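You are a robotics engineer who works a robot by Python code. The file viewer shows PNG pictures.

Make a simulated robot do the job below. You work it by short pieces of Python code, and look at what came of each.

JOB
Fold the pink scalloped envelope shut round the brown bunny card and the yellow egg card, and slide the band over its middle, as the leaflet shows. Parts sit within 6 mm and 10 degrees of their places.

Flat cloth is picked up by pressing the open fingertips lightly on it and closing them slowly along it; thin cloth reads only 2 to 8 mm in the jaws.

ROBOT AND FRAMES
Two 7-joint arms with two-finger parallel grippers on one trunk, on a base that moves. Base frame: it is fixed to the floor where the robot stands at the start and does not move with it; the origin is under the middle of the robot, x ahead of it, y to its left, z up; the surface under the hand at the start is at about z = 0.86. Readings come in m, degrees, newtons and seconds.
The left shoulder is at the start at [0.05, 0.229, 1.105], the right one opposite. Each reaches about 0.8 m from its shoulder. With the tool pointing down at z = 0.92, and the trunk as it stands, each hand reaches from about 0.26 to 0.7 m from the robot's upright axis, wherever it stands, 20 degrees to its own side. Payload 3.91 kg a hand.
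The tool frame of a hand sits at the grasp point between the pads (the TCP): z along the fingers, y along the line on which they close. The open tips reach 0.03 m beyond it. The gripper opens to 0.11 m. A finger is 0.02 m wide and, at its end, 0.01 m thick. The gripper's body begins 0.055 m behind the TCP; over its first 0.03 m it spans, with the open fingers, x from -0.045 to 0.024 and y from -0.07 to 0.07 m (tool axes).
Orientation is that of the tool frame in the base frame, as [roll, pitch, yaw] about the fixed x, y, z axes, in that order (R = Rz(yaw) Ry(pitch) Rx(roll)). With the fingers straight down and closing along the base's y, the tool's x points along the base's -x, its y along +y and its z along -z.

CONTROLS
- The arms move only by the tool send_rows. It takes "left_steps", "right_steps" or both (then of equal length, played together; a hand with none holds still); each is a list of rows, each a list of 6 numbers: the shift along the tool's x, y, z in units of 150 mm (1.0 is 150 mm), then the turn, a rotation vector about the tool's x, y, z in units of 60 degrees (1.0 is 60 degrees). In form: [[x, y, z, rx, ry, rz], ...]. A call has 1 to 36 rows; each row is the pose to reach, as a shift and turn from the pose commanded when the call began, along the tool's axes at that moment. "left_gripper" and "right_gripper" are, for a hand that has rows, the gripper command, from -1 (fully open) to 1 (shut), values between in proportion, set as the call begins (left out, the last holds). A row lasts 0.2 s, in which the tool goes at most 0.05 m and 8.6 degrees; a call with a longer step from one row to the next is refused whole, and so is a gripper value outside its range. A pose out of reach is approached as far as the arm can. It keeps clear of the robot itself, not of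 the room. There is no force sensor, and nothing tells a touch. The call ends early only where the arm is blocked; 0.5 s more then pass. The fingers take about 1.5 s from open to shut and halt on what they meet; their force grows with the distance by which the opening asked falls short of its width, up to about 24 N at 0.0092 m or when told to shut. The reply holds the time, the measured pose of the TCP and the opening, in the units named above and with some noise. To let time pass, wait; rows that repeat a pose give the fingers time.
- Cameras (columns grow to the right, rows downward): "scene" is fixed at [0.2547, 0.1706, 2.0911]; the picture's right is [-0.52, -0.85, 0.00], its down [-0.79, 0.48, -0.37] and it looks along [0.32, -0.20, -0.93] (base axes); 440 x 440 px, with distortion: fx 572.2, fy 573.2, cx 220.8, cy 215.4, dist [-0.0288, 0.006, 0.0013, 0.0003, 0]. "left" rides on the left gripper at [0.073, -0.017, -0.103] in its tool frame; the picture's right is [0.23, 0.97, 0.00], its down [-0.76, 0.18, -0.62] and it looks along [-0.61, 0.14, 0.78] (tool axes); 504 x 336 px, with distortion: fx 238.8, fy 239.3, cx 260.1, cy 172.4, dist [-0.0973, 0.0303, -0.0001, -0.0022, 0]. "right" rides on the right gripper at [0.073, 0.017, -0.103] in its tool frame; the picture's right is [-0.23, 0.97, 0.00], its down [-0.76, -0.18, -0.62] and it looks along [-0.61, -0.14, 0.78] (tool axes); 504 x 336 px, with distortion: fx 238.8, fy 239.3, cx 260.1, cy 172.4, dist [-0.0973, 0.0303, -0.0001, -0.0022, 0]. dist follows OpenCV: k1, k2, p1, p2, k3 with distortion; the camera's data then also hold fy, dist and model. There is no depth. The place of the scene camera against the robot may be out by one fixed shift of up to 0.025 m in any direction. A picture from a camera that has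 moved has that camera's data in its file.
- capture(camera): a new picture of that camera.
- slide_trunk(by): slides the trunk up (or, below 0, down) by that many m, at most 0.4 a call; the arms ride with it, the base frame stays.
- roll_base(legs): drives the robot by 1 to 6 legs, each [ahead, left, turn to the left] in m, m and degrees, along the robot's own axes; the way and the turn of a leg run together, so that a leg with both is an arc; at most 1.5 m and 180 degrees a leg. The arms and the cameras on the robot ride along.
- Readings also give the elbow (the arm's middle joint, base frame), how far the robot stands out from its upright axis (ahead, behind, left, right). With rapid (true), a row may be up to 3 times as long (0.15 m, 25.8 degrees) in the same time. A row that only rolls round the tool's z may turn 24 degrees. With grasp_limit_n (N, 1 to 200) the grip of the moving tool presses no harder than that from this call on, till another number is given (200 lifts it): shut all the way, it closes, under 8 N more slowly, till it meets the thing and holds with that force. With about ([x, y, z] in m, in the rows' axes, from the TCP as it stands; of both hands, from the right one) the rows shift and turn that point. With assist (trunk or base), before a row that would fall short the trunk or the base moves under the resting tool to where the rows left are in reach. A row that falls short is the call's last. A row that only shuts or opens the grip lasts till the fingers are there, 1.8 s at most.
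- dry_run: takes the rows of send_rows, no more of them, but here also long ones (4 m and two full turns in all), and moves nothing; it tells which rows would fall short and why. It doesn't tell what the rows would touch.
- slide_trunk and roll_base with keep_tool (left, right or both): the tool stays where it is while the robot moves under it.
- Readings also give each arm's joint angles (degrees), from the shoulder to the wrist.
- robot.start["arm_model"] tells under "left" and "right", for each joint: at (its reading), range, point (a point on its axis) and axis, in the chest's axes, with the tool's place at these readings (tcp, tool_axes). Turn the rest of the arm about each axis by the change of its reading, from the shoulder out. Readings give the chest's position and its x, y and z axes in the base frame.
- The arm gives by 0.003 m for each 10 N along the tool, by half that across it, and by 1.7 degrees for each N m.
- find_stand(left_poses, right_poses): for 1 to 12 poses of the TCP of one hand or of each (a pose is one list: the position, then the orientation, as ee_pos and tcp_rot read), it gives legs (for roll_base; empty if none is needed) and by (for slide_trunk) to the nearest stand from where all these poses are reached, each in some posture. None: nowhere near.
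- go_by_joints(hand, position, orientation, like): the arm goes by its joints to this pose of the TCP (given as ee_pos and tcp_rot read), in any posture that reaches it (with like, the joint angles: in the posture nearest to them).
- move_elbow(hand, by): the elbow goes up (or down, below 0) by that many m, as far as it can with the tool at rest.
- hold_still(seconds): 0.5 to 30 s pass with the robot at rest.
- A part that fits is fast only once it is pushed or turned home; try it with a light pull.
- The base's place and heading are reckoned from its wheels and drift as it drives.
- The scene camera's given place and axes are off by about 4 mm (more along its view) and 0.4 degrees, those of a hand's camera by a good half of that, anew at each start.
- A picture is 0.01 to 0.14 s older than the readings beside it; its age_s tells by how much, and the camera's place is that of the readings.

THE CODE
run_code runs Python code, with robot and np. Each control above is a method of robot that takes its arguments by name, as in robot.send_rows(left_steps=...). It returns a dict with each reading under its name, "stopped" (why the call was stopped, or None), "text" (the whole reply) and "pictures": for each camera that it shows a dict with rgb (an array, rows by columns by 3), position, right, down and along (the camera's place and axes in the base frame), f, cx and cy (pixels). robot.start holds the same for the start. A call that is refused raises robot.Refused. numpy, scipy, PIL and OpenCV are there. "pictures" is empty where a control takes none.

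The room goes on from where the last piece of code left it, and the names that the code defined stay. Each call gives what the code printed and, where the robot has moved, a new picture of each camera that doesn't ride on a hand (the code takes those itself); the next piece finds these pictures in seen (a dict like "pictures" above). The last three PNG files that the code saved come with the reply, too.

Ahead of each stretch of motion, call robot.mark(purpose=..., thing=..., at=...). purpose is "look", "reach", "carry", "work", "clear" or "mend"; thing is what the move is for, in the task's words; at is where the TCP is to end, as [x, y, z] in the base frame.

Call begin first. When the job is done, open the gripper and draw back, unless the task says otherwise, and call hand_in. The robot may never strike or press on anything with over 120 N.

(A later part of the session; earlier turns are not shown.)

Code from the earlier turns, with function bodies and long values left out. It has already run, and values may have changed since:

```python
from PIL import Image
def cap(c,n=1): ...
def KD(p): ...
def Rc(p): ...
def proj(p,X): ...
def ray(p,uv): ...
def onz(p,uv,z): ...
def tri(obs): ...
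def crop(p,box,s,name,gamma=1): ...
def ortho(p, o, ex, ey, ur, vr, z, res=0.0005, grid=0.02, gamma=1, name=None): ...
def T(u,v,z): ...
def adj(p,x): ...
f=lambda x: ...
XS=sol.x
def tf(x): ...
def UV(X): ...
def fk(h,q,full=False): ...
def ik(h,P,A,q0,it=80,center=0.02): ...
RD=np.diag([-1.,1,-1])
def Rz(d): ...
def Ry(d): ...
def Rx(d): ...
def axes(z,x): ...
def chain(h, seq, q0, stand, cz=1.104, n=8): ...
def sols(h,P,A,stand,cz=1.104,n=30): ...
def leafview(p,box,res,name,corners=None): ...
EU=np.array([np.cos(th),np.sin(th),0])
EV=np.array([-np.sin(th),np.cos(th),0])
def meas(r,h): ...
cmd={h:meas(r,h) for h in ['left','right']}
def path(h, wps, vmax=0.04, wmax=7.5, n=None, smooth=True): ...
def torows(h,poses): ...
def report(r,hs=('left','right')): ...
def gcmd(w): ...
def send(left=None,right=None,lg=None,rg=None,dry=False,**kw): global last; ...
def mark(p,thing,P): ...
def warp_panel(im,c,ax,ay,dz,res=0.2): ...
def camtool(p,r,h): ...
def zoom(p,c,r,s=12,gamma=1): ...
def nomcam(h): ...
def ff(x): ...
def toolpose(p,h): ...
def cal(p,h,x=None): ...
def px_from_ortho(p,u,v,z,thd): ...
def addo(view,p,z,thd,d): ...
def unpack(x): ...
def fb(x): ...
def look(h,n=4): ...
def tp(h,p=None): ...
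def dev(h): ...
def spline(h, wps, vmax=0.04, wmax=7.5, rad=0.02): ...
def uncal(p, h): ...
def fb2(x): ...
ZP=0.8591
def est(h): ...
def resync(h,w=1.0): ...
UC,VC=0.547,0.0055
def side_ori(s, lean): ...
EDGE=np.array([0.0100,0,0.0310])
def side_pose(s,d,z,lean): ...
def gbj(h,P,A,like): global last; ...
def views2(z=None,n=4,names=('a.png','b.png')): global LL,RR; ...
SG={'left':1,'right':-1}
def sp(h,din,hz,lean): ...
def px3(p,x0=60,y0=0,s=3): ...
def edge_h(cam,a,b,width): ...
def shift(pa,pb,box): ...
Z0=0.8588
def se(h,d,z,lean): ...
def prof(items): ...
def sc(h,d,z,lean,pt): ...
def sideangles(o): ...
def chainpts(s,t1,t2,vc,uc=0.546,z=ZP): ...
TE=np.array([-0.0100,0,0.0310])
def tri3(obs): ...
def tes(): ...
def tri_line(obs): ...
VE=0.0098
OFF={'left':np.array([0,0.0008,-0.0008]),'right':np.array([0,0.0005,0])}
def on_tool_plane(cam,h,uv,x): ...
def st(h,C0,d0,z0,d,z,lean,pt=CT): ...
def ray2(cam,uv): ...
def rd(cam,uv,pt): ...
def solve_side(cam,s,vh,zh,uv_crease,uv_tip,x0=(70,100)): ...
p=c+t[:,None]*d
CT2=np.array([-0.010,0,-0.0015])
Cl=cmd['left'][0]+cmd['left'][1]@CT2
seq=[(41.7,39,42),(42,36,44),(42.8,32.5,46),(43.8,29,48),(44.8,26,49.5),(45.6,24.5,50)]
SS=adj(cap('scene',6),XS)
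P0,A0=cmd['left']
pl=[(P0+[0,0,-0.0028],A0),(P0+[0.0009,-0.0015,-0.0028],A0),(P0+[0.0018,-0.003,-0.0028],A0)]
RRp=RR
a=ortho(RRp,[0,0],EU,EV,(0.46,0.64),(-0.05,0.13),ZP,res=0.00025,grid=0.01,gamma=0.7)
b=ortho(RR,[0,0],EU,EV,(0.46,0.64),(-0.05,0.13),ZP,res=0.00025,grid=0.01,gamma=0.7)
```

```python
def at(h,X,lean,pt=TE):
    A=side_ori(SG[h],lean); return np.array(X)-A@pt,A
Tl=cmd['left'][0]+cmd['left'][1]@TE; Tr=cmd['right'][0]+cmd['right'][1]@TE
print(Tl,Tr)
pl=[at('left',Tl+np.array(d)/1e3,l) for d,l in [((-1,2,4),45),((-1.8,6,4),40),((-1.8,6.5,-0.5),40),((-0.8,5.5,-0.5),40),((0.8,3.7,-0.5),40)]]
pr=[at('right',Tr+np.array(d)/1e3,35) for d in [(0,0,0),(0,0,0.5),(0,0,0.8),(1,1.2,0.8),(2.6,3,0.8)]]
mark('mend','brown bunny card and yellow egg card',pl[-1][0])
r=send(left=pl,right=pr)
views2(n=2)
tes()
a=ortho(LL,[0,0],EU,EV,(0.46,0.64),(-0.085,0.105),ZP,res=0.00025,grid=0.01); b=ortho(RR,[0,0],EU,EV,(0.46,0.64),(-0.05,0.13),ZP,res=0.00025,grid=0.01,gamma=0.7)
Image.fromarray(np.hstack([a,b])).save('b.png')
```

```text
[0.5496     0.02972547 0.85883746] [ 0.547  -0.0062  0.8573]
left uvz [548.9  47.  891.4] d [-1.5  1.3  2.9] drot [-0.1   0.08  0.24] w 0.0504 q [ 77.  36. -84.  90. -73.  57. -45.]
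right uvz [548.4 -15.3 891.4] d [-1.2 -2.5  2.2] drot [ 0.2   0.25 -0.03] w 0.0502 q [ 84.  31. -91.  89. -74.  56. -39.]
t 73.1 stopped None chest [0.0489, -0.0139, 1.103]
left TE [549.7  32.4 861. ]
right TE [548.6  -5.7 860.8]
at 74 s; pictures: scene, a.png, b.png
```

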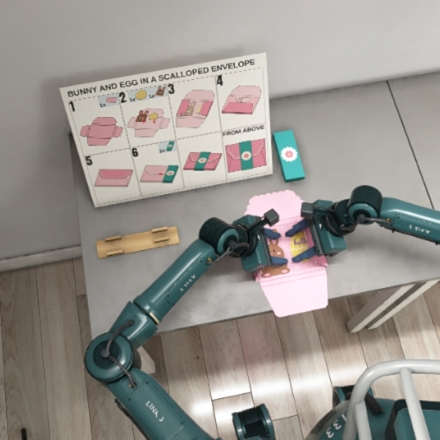

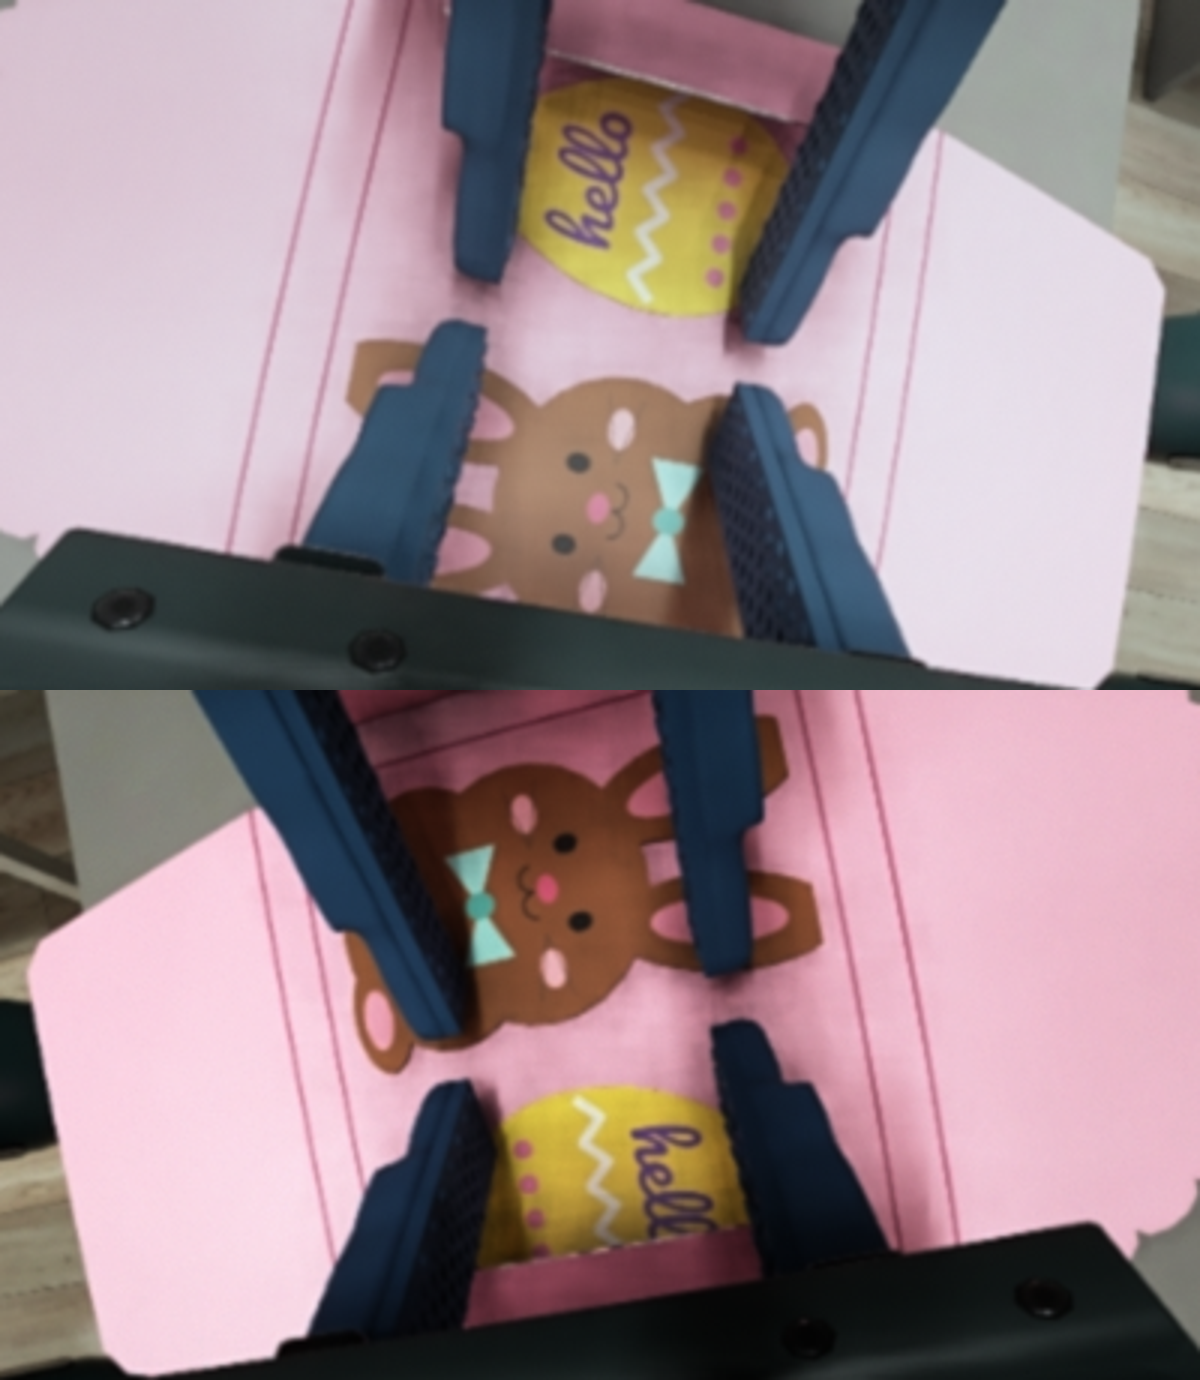

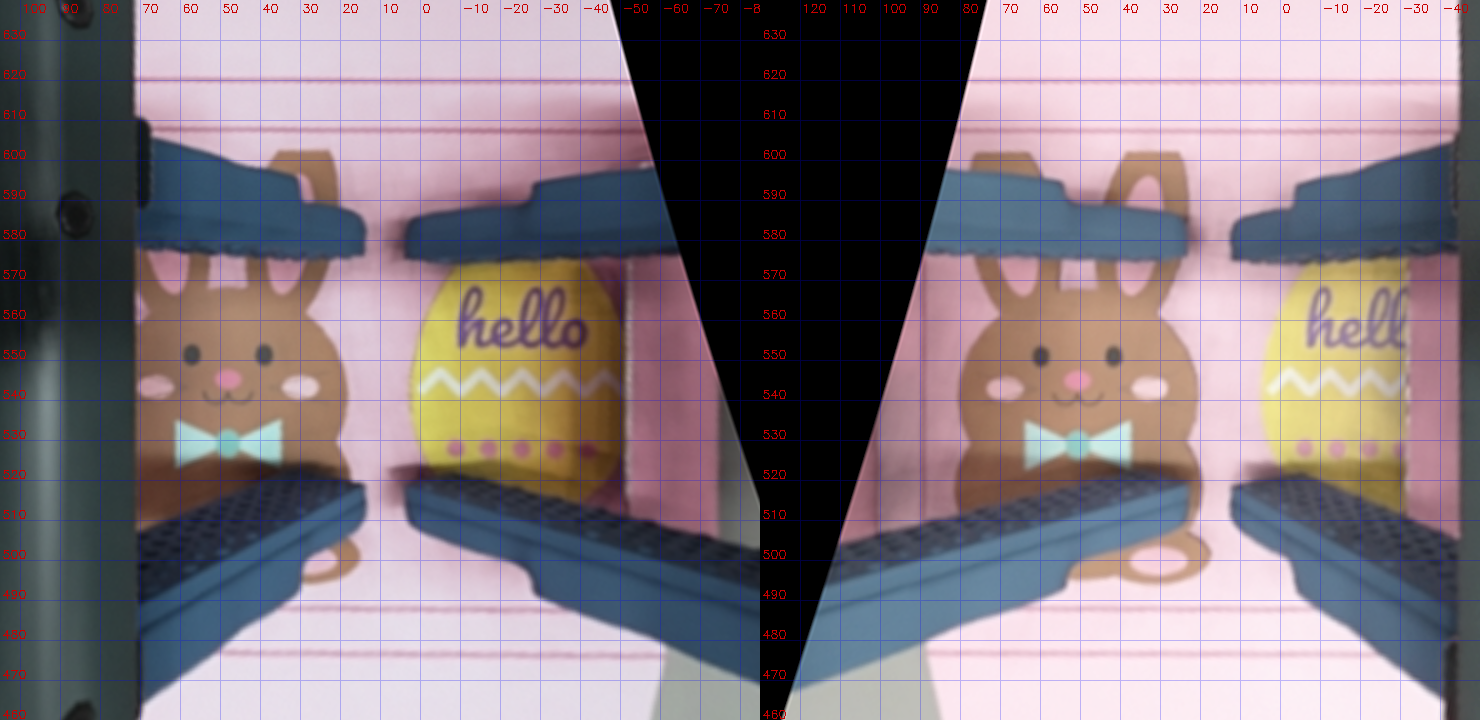

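```python
print('Rtip',tri_line([(RR,px3((620,556))),(LL,px3((670,85)))]),on_tool_plane(RR,'right',px3((620,556)),-0.0096))
for vh in (-61.6,-62.1,-62.6): print(solve_side(LL,-1,vh,859.1,px3((760,25)),px3((670,85))))
```

```text
Rtip [-28.3 893.1] [-9.6  1.8 -8.7]
(array([70.4, 76.9]), [array([-65. , 868.7]), array([-29.3, 891.7])])
(array([74.4, 72.9]), [array([-64.8, 868.9]), array([-29.1, 891.9])])
(array([78. , 69.2]), [array([-64.7, 869.1]), array([-29. , 892.1])])
at 77 s; pictures: none, as the robot has not moved
```

```python
VE=0.0128; UC=0.5476; OFF['left']=np.array([0.001,0,-0.0003])
pl=[sc('left',*x,TE) for x in [(21,14,37),(26,36,30),(48,56,23),(82,59,16),(113,50,9)]]+[se('left',*x) for x in [(97,28,8),(96,9,8),(92,4.3,8)]]
mark('reach','left side flap',pl[-1][0])
r=send(left=pl)
views2(n=2)
for h in cmd:
    P,A=tp(h); print(h,((P+A@EDGE)*1e3).round(1))
b=ortho(RR,[0,0],EU,EV,(0.46,0.64),(-0.05,0.13),ZP,res=0.00025,grid=0.01,gamma=0.7)
a=ortho(LL,[0,0],EU,EV,(0.46,0.64),(0.0,0.15),ZP,res=0.00025,grid=0.01)
Image.fromarray(np.hstack([a,b])).save('b.png')
```

```text
left uvz [547.7 117.6 893.4] d [-0.9 -1.4  1.3] drot [-0.3  -0.3   0.24] w 0.0503 q [ 91.  33. -96.  91. -85.  77. -33.]
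t 78.9 stopped None chest [0.0483, -0.0136, 1.1066]
left [548.3 103.3 864.1]
right [548.1  11.8 872.6]
at 80 s; pictures: scene, a.png, b.png
```

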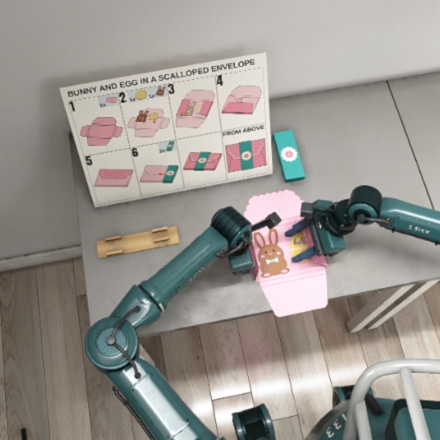

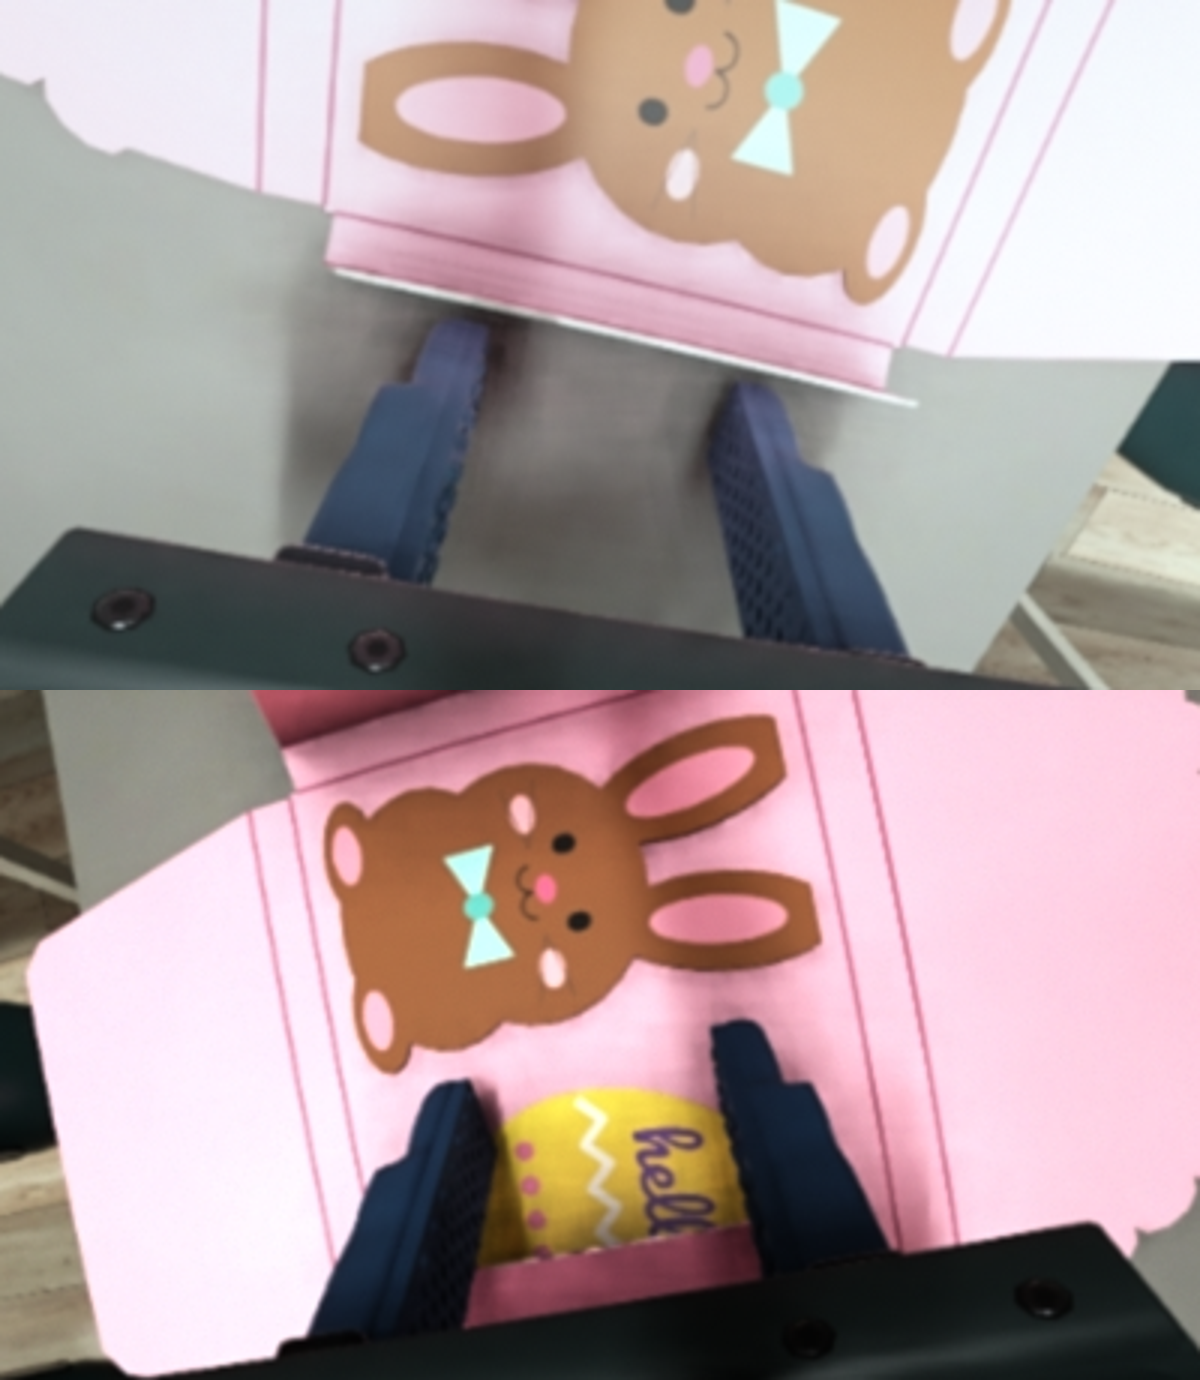

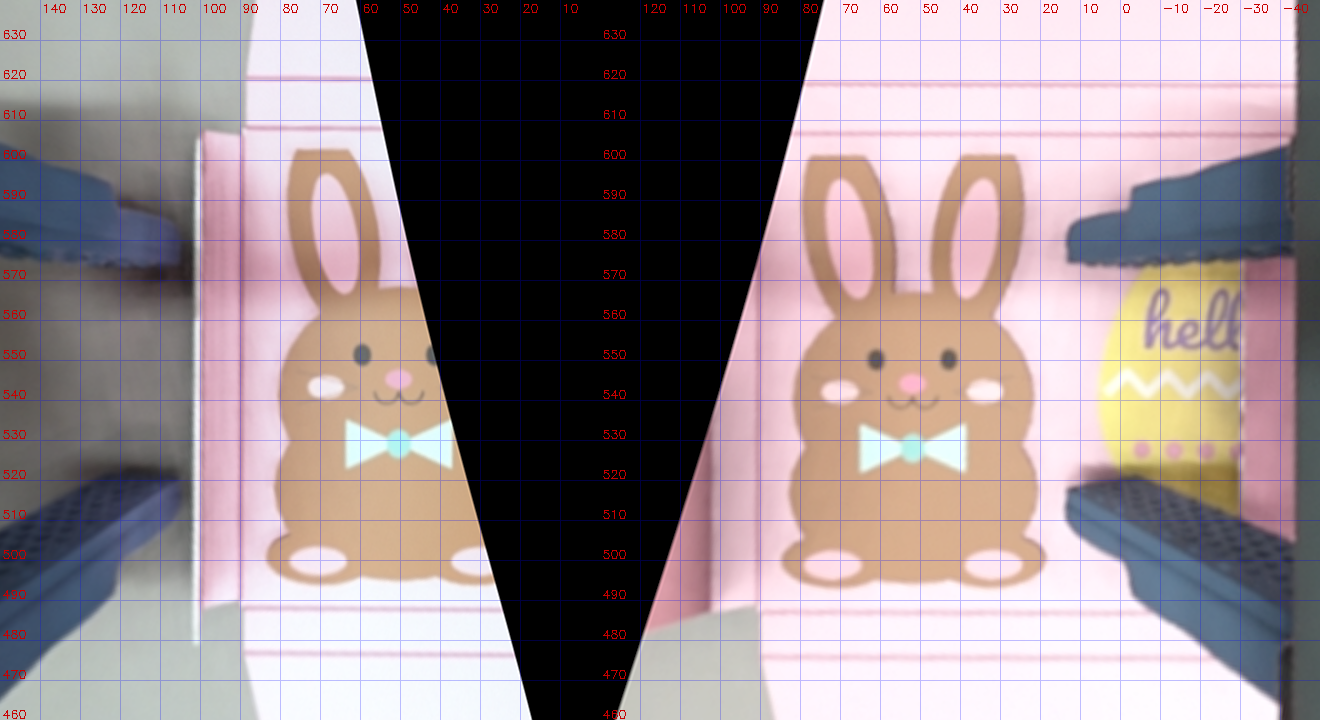

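```python
El=cmd['left'][0]+cmd['left'][1]@EDGE
pl=[at('left',El+np.array([0,d,z])/1e3,l,EDGE) for d,z,l in [(-3,-0.8,8),(-5.3,1,8),(-8,2.4,9),(-11.5,2.5,10),(-14.2,2.2,11),(-16.2,2.2,11)]]
mark('work','left side flap',pl[-1][0])
r=send(left=pl)
views2(n=2)
for h in cmd:
    P,A=tp(h); print(h,((P+A@EDGE)*1e3).round(1))
b=ortho(RR,[0,0],EU,EV,(0.46,0.64),(-0.05,0.13),ZP,res=0.00025,grid=0.01,gamma=0.7)
a=ortho(LL,[0,0],EU,EV,(0.46,0.64),(0.0,0.15),ZP,res=0.00025,grid=0.01)
Image.fromarray(np.hstack([a,b])).save('b.png')
```

```text
left uvz [547.4 103.6 894.5] d [-1.2 -0.8  1. ] drot [-0.2  -0.29  0.16] w 0.0503 q [ 90.  33. -95.  91. -84.  75. -33.]
t 81.4 stopped None chest [0.0478, -0.0138, 1.1067]
left [548.1  88.3 866.5]
right [547.3  12.8 872.2]
at 82 s; pictures: scene, a.png, b.png
```

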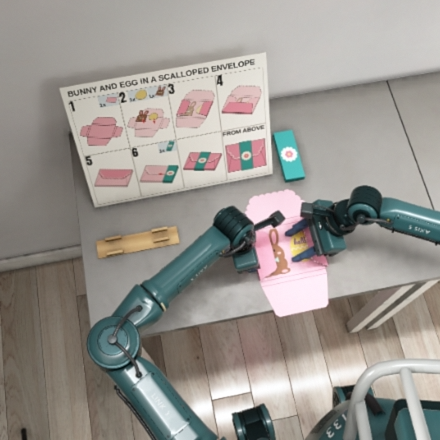

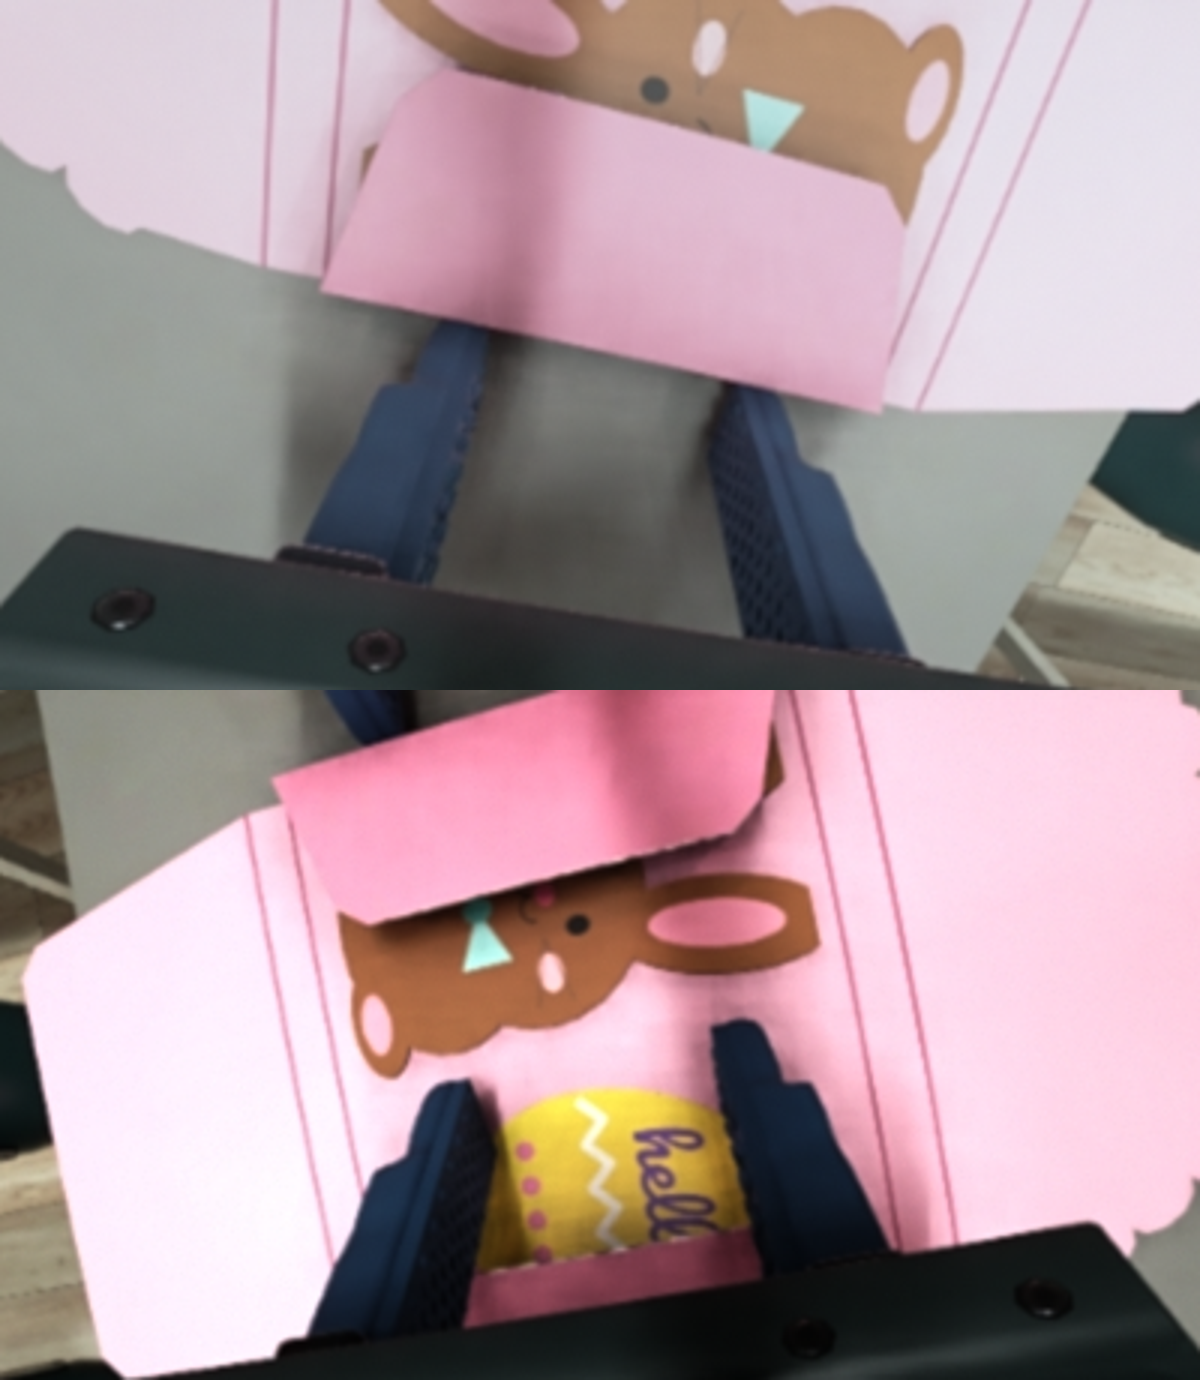

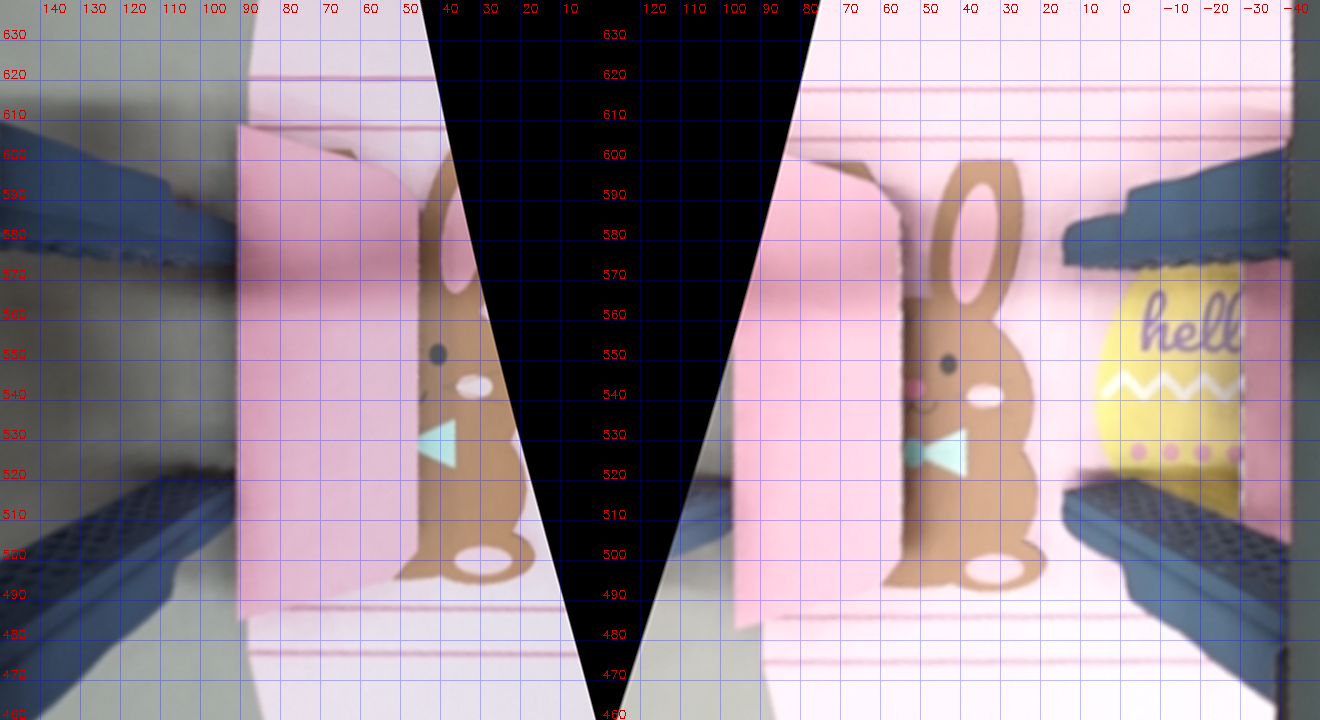

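```python
El=cmd['left'][0]+cmd['left'][1]@EDGE
pl=[at('left',El+np.array([0,d,z])/1e3,l,EDGE) for d,z,l in [(-2.6,-0.2,11)]]
mark('work','left side flap',pl[-1][0])
r=send(left=pl)
views2(n=1)
b=ortho(RR,[0,0],EU,EV,(0.46,0.64),(-0.05,0.13),ZP,res=0.00025,grid=0.01,gamma=0.7)
a=ortho(LL,[0,0],EU,EV,(0.46,0.64),(0.0,0.15),ZP,res=0.00025,grid=0.01)
Image.fromarray(np.hstack([a,b])).save('b.png')
print(UV(LL['position']),UV(RR['position']))
```

```text
left uvz [548.1 101.  894.1] d [-0.5 -0.7  0.8] drot [-0.2  -0.2   0.14] w 0.0503 q [ 90.  32. -95.  90. -84.  75. -33.]
t 83.3 stopped None chest [0.0479, -0.0137, 1.1066]
[0.56491018 0.05073273 1.00856675] [ 0.56487675 -0.01290311  1.01989219]
at 84 s; pictures: scene, a.png, b.png
```

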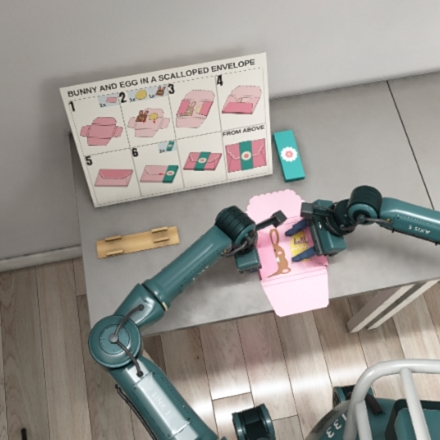

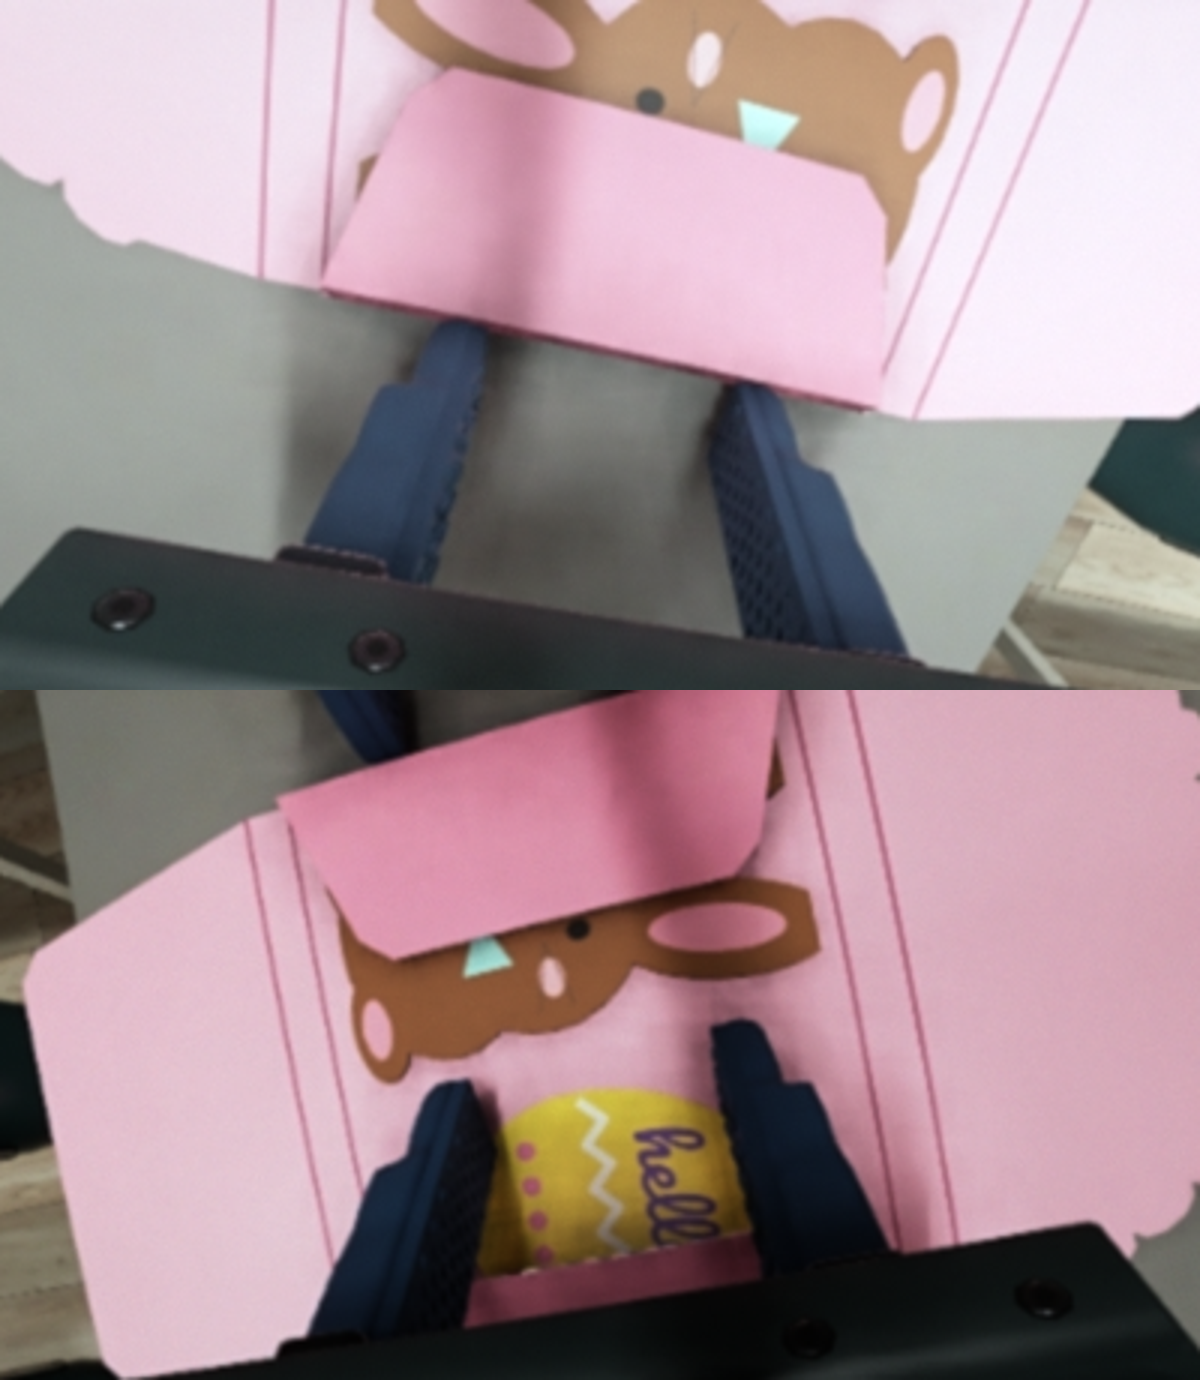

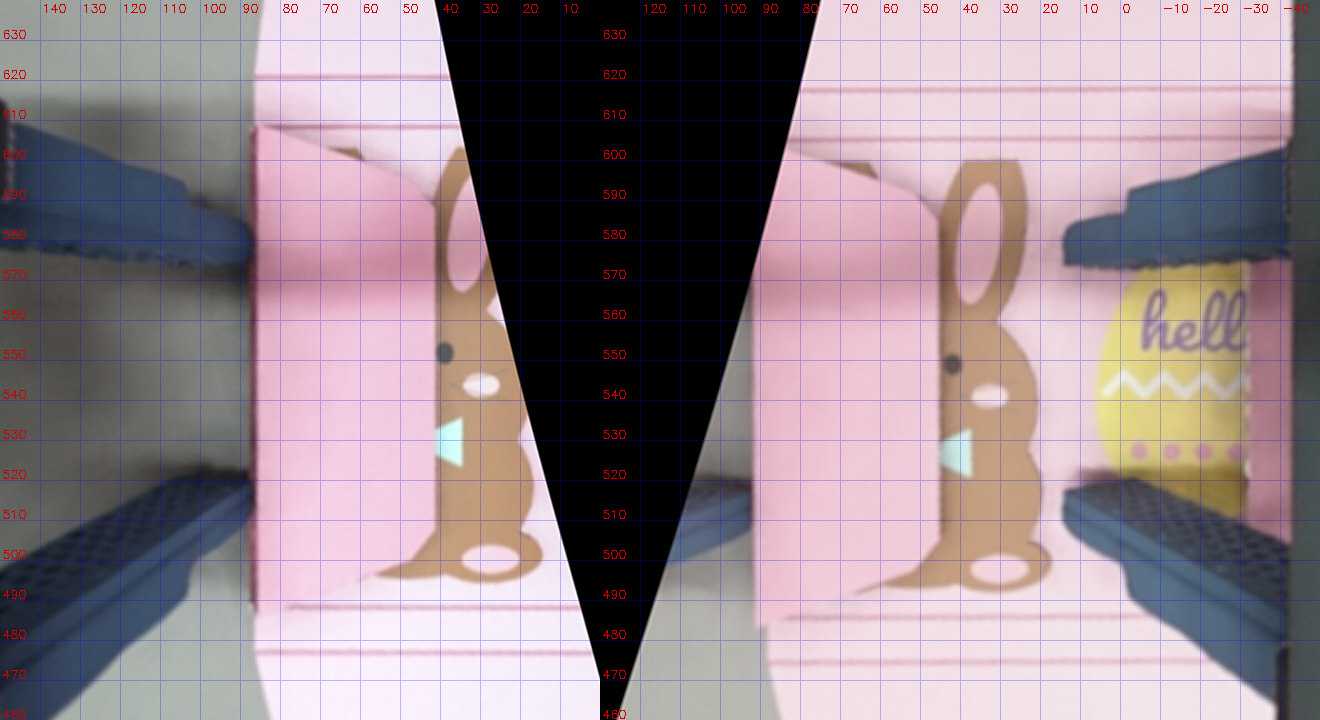

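```python
from scipy.spatial import cKDTree
def boxpts(lo,hi,st=0.006):
    g=[np.linspace(a,b,max(2,int(np.ceil((b-a)/st))+1)) for a,b in zip(lo,hi)]
    G=np.stack(np.meshgrid(*g,indexing='ij'),-1).reshape(-1,3)
    return G[((np.abs(G-lo)<1e-9)|(np.abs(G-hi)<1e-9)).any(1)]
def handpts(h,w):
    s=-1 if h=='left' else 1; parts=[]
    for k in (1,-1):
        for z0,z1,t in [(0.008,0.031,0.010),(-0.055,0.008,0.018)]:
            ys=sorted([k*w/2,k*(w/2+t)]); parts.append(boxpts([-0.0105,ys[0],z0],[0.0105,ys[1],z1],0.004))
    yb=max(0.066,w/2+0.022)
    parts.append(boxpts([-0.045,-yb,-0.115],[0.024,yb,-0.055]))
    parts.append(boxpts([0.063,s*0.02-0.017,-0.135],[0.102,s*0.02+0.017,-0.095]))
    parts.append(boxpts([0.03,s*0.012-0.01,-0.135],[0.07,s*0.012+0.01,-0.112]))
    ang=np.linspace(0,2*np.pi,40)
    parts.append(np.array([[0.045*np.cos(a),0.045*np.sin(a),z] for a in ang for z in np.arange(-0.16,-0.11,0.008)]))
    sp_=np.random.default_rng(1).normal(size=(900,3)); parts.append(sp_/np.linalg.norm(sp_,axis=1,keepdims=True)*0.062+[0,0,-0.19])
    return np.vstack(parts)
def clear(pl,pr,wl=0.05,wr=0.05,edge=0.423):
    pl=pl or [cmd['left']]; pr=pr or [cmd['right']]; n=max(len(pl),len(pr))
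    HL,HR=handpts('left',wl),handpts('right',wr); out=[]
    for i in range(n):
        (P,A),(Q,B)=pl[min(i,len(pl)-1)],pr[min(i,len(pr)-1)]
        a=HL@A.T+P; b=HR@B.T+Q; d=cKDTree(a).query(b)[0].min()
        def tz(x):
            m=x[:,0]>edge; return round((x[m,2].min()-Z0)*1e3) if m.any() else 999
        def lf(x):
            m=(x[:,1]>-0.008)&(x[:,2]<1.125); return round((((0.736-x[m,0])*0.866+(x[m,2]-0.86)*0.5).min())*1e3) if m.any() else 999
        out.append((round(d*1e3),tz(a),tz(b),min(lf(a),lf(b))))
    print('hands,tableL,tableR,leaflet',out)
El=cmd['left'][0]+cmd['left'][1]@EDGE
pl=[at('left',El+np.array([0,0.004,0.001]),12,EDGE),at('left',El+np.array([0.002,0.011,0.009]),15,EDGE)]
mark('clear','left side flap',pl[-1][0])
r=send(left=pl)
views2(n=2)
b=ortho(RR,[0,0],EU,EV,(0.39,0.64),(-0.05,0.13),ZP,res=0.00025,grid=0.01,gamma=0.7)
a=ortho(LL,[0,0],EU,EV,(0.39,0.64),(0.0,0.15),ZP,res=0.00025,grid=0.01)
Image.fromarray(np.hstack([a,b])).save('b.png')
```

```text
left uvz [549.3 114.4 901.4] d [-1.3 -0.3  0.2] drot [ 0.   -0.19  0.05] w 0.0503 q [ 90.  36. -93.  91. -82.  74. -36.]
t 84.4 stopped None chest [0.0483, -0.0136, 1.1066]
at 85 s; pictures: scene, a.png, b.png
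```

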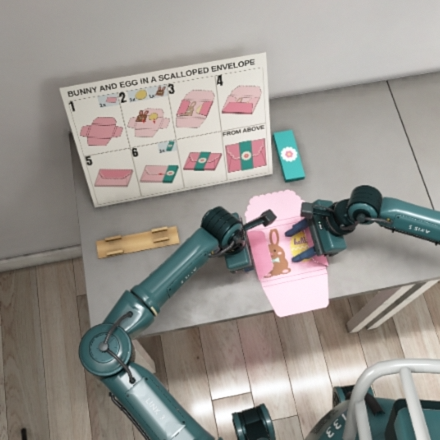

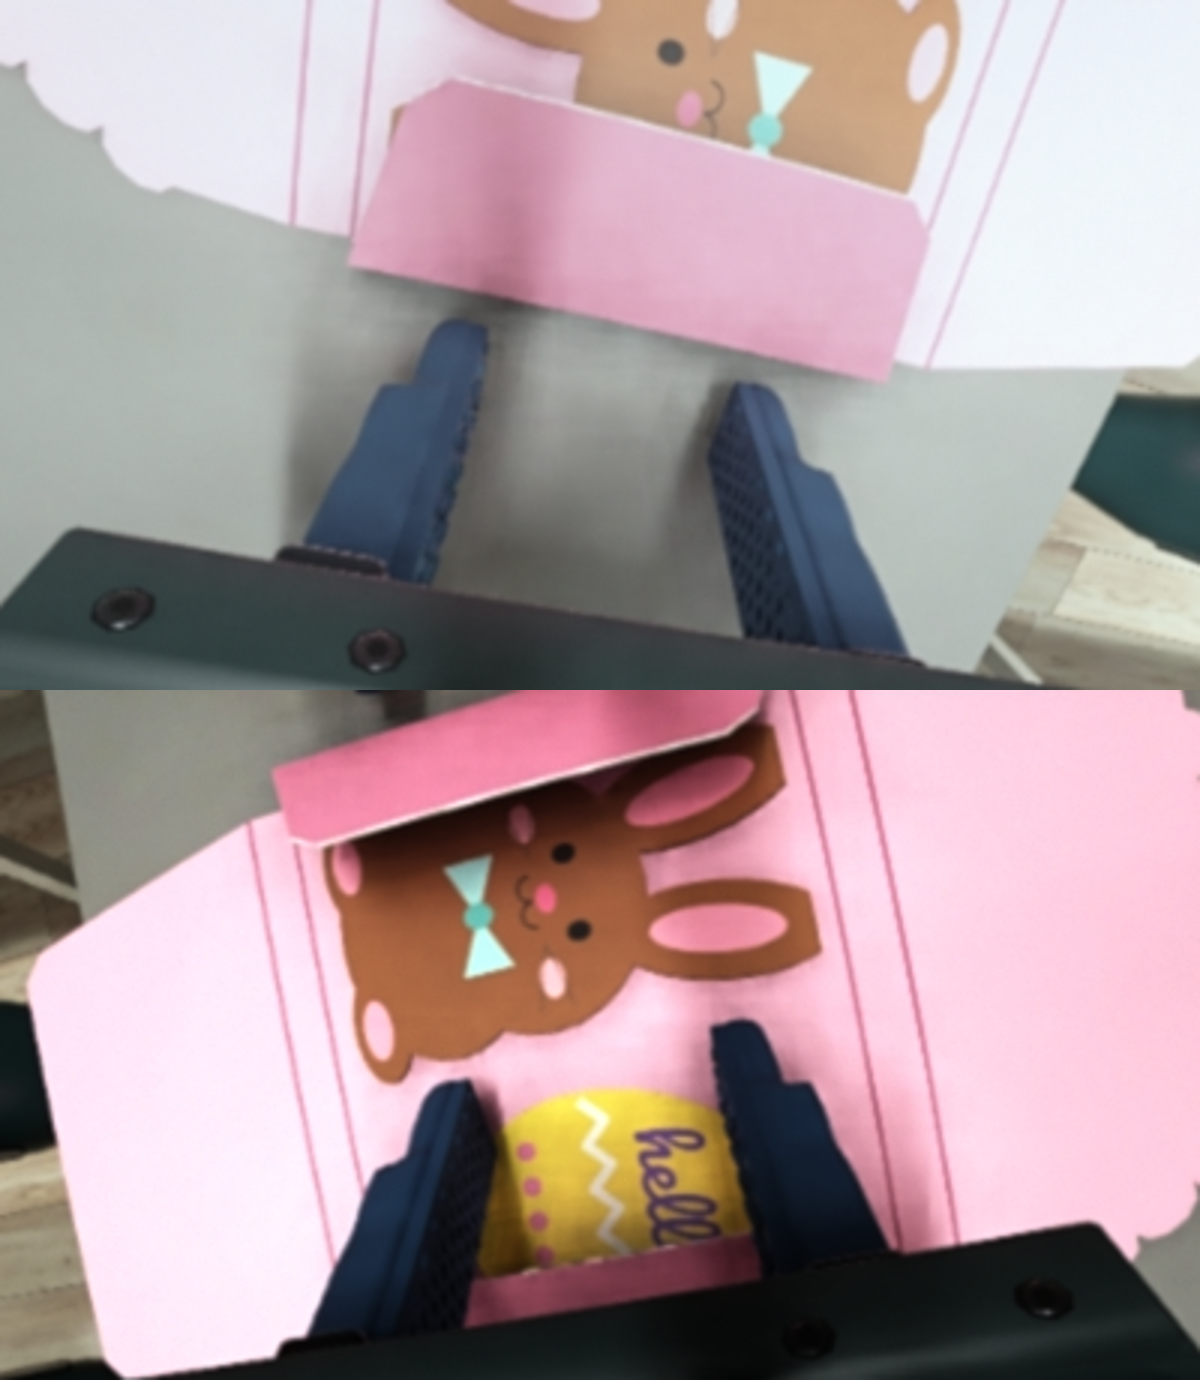

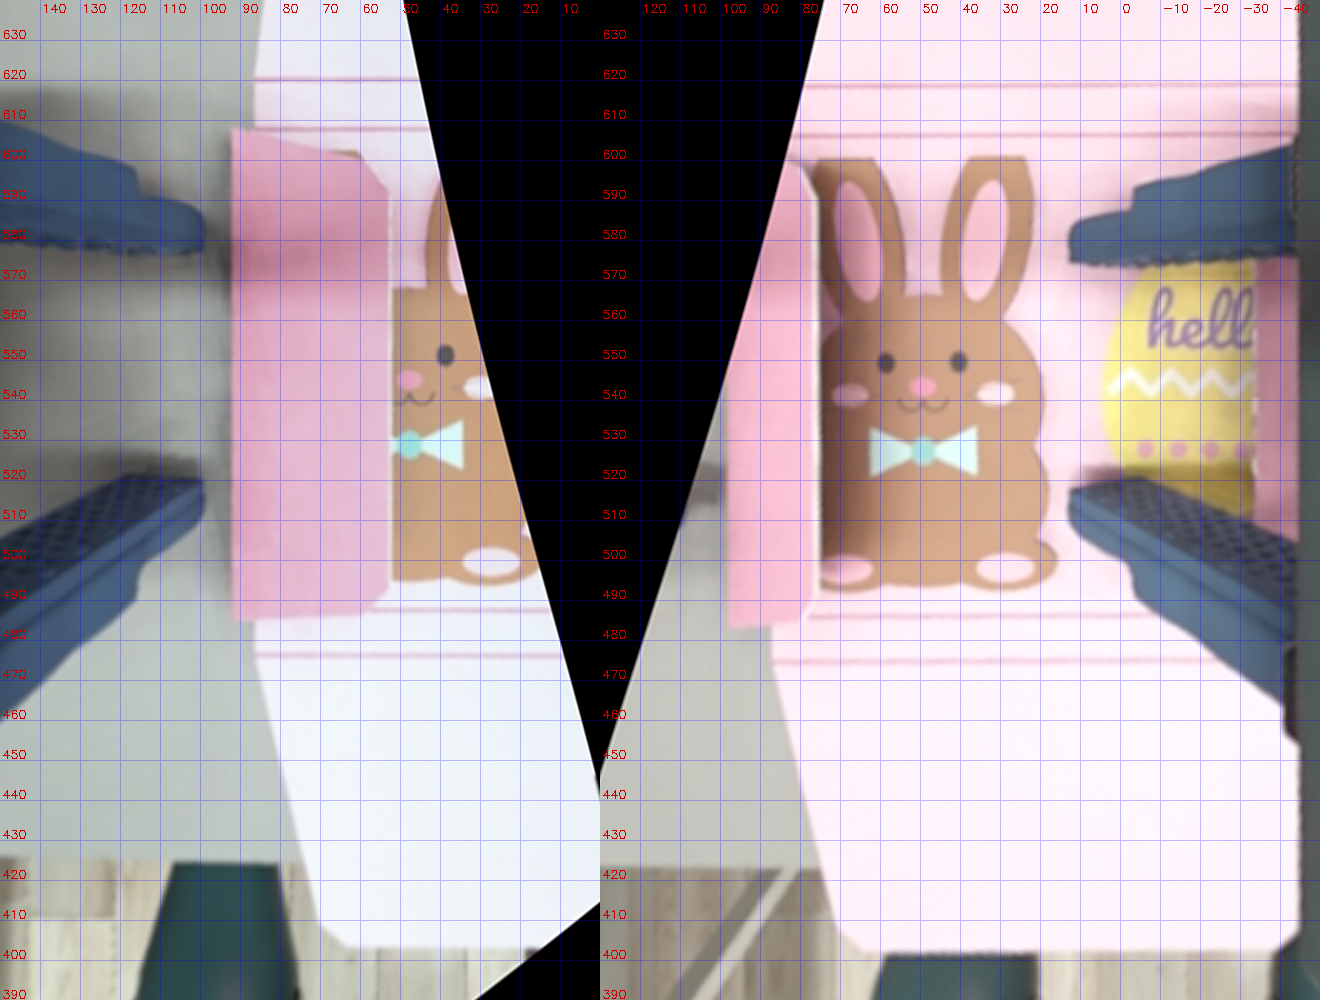

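```python
import inspect
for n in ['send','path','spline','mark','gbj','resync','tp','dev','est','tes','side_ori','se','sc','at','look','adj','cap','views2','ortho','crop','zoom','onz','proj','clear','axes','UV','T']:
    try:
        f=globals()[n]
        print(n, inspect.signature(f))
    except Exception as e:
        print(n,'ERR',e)
print(RD, EDGE, TE, UC, VE, Z0, OFF)
print(cmd)
p=adj(cap('scene','s40'),XS)
print(p.keys())
```

```text
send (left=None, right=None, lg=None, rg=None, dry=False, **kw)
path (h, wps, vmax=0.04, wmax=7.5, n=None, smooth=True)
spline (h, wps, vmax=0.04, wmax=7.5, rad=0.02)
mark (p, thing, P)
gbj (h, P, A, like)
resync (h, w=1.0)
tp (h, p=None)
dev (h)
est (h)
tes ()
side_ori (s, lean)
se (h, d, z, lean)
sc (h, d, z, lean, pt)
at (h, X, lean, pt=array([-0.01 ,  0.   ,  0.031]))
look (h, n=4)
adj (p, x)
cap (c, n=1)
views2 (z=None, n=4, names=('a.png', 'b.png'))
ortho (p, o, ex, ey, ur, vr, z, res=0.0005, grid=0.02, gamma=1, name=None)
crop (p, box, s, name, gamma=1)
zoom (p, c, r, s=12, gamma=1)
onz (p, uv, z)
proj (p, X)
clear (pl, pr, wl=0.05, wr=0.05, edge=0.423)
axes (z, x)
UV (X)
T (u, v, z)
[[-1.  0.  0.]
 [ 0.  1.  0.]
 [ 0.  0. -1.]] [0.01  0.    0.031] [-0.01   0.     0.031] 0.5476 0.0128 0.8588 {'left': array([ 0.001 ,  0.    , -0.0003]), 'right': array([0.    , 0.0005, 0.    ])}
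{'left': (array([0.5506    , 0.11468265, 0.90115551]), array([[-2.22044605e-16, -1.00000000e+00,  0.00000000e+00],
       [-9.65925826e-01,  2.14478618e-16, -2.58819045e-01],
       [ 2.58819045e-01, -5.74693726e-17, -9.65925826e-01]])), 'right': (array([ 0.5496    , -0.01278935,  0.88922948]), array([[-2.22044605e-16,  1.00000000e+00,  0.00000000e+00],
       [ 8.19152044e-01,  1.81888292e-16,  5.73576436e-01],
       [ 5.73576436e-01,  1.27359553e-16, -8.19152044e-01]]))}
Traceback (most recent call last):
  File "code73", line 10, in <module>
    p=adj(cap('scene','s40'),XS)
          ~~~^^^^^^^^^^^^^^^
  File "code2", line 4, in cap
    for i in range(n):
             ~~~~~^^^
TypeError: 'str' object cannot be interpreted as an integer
at 85 s; pictures: none, as the robot has not moved
```

```python
S=adj(cap('scene',6),XS)
print(S.keys())
views2(n=4)
crop(S,(120,60,340,280),4,'s.png')
import dis
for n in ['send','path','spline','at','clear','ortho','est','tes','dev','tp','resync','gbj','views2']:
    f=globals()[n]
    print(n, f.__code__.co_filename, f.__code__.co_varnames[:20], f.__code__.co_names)
```

```text
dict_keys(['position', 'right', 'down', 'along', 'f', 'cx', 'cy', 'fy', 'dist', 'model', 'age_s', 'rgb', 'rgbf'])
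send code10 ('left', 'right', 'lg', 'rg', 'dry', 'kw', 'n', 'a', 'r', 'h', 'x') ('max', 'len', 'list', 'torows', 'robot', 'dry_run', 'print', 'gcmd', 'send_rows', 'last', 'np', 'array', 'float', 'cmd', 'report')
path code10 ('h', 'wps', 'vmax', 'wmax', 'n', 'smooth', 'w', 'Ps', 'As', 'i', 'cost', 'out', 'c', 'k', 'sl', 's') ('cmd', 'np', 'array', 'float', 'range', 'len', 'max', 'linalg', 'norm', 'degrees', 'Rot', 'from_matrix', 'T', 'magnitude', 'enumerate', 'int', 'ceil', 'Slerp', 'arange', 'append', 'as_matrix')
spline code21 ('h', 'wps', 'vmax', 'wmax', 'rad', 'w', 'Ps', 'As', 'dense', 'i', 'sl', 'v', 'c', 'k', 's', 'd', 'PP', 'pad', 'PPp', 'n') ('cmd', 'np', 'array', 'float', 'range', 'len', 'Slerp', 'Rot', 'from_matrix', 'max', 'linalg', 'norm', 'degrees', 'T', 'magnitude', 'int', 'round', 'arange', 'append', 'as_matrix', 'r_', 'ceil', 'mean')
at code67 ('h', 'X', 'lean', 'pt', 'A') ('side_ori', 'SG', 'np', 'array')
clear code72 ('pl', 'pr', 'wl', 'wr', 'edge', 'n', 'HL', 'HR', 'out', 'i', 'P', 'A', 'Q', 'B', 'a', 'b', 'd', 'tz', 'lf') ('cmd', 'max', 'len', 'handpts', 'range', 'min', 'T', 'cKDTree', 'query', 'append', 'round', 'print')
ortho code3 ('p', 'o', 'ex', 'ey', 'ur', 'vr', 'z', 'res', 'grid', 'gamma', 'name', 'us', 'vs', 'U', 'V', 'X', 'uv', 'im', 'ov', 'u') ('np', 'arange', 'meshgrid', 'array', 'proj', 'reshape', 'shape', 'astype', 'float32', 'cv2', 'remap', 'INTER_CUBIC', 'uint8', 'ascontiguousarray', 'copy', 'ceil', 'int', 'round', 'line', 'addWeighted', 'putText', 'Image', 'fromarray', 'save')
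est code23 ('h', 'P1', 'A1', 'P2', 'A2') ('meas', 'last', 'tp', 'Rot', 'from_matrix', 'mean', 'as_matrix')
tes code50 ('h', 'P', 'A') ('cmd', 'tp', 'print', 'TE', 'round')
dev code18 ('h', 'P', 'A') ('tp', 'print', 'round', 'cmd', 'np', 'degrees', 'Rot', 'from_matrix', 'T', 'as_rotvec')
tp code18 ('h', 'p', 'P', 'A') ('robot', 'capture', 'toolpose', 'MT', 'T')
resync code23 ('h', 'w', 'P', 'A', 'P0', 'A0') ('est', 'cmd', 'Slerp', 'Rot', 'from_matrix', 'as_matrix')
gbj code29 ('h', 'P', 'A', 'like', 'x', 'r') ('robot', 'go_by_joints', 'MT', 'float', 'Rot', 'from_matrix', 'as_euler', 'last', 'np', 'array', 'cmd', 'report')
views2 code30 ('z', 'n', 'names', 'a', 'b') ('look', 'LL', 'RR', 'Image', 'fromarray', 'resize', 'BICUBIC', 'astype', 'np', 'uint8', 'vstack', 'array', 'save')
at 89 s; pictures: a.png, s.png
```

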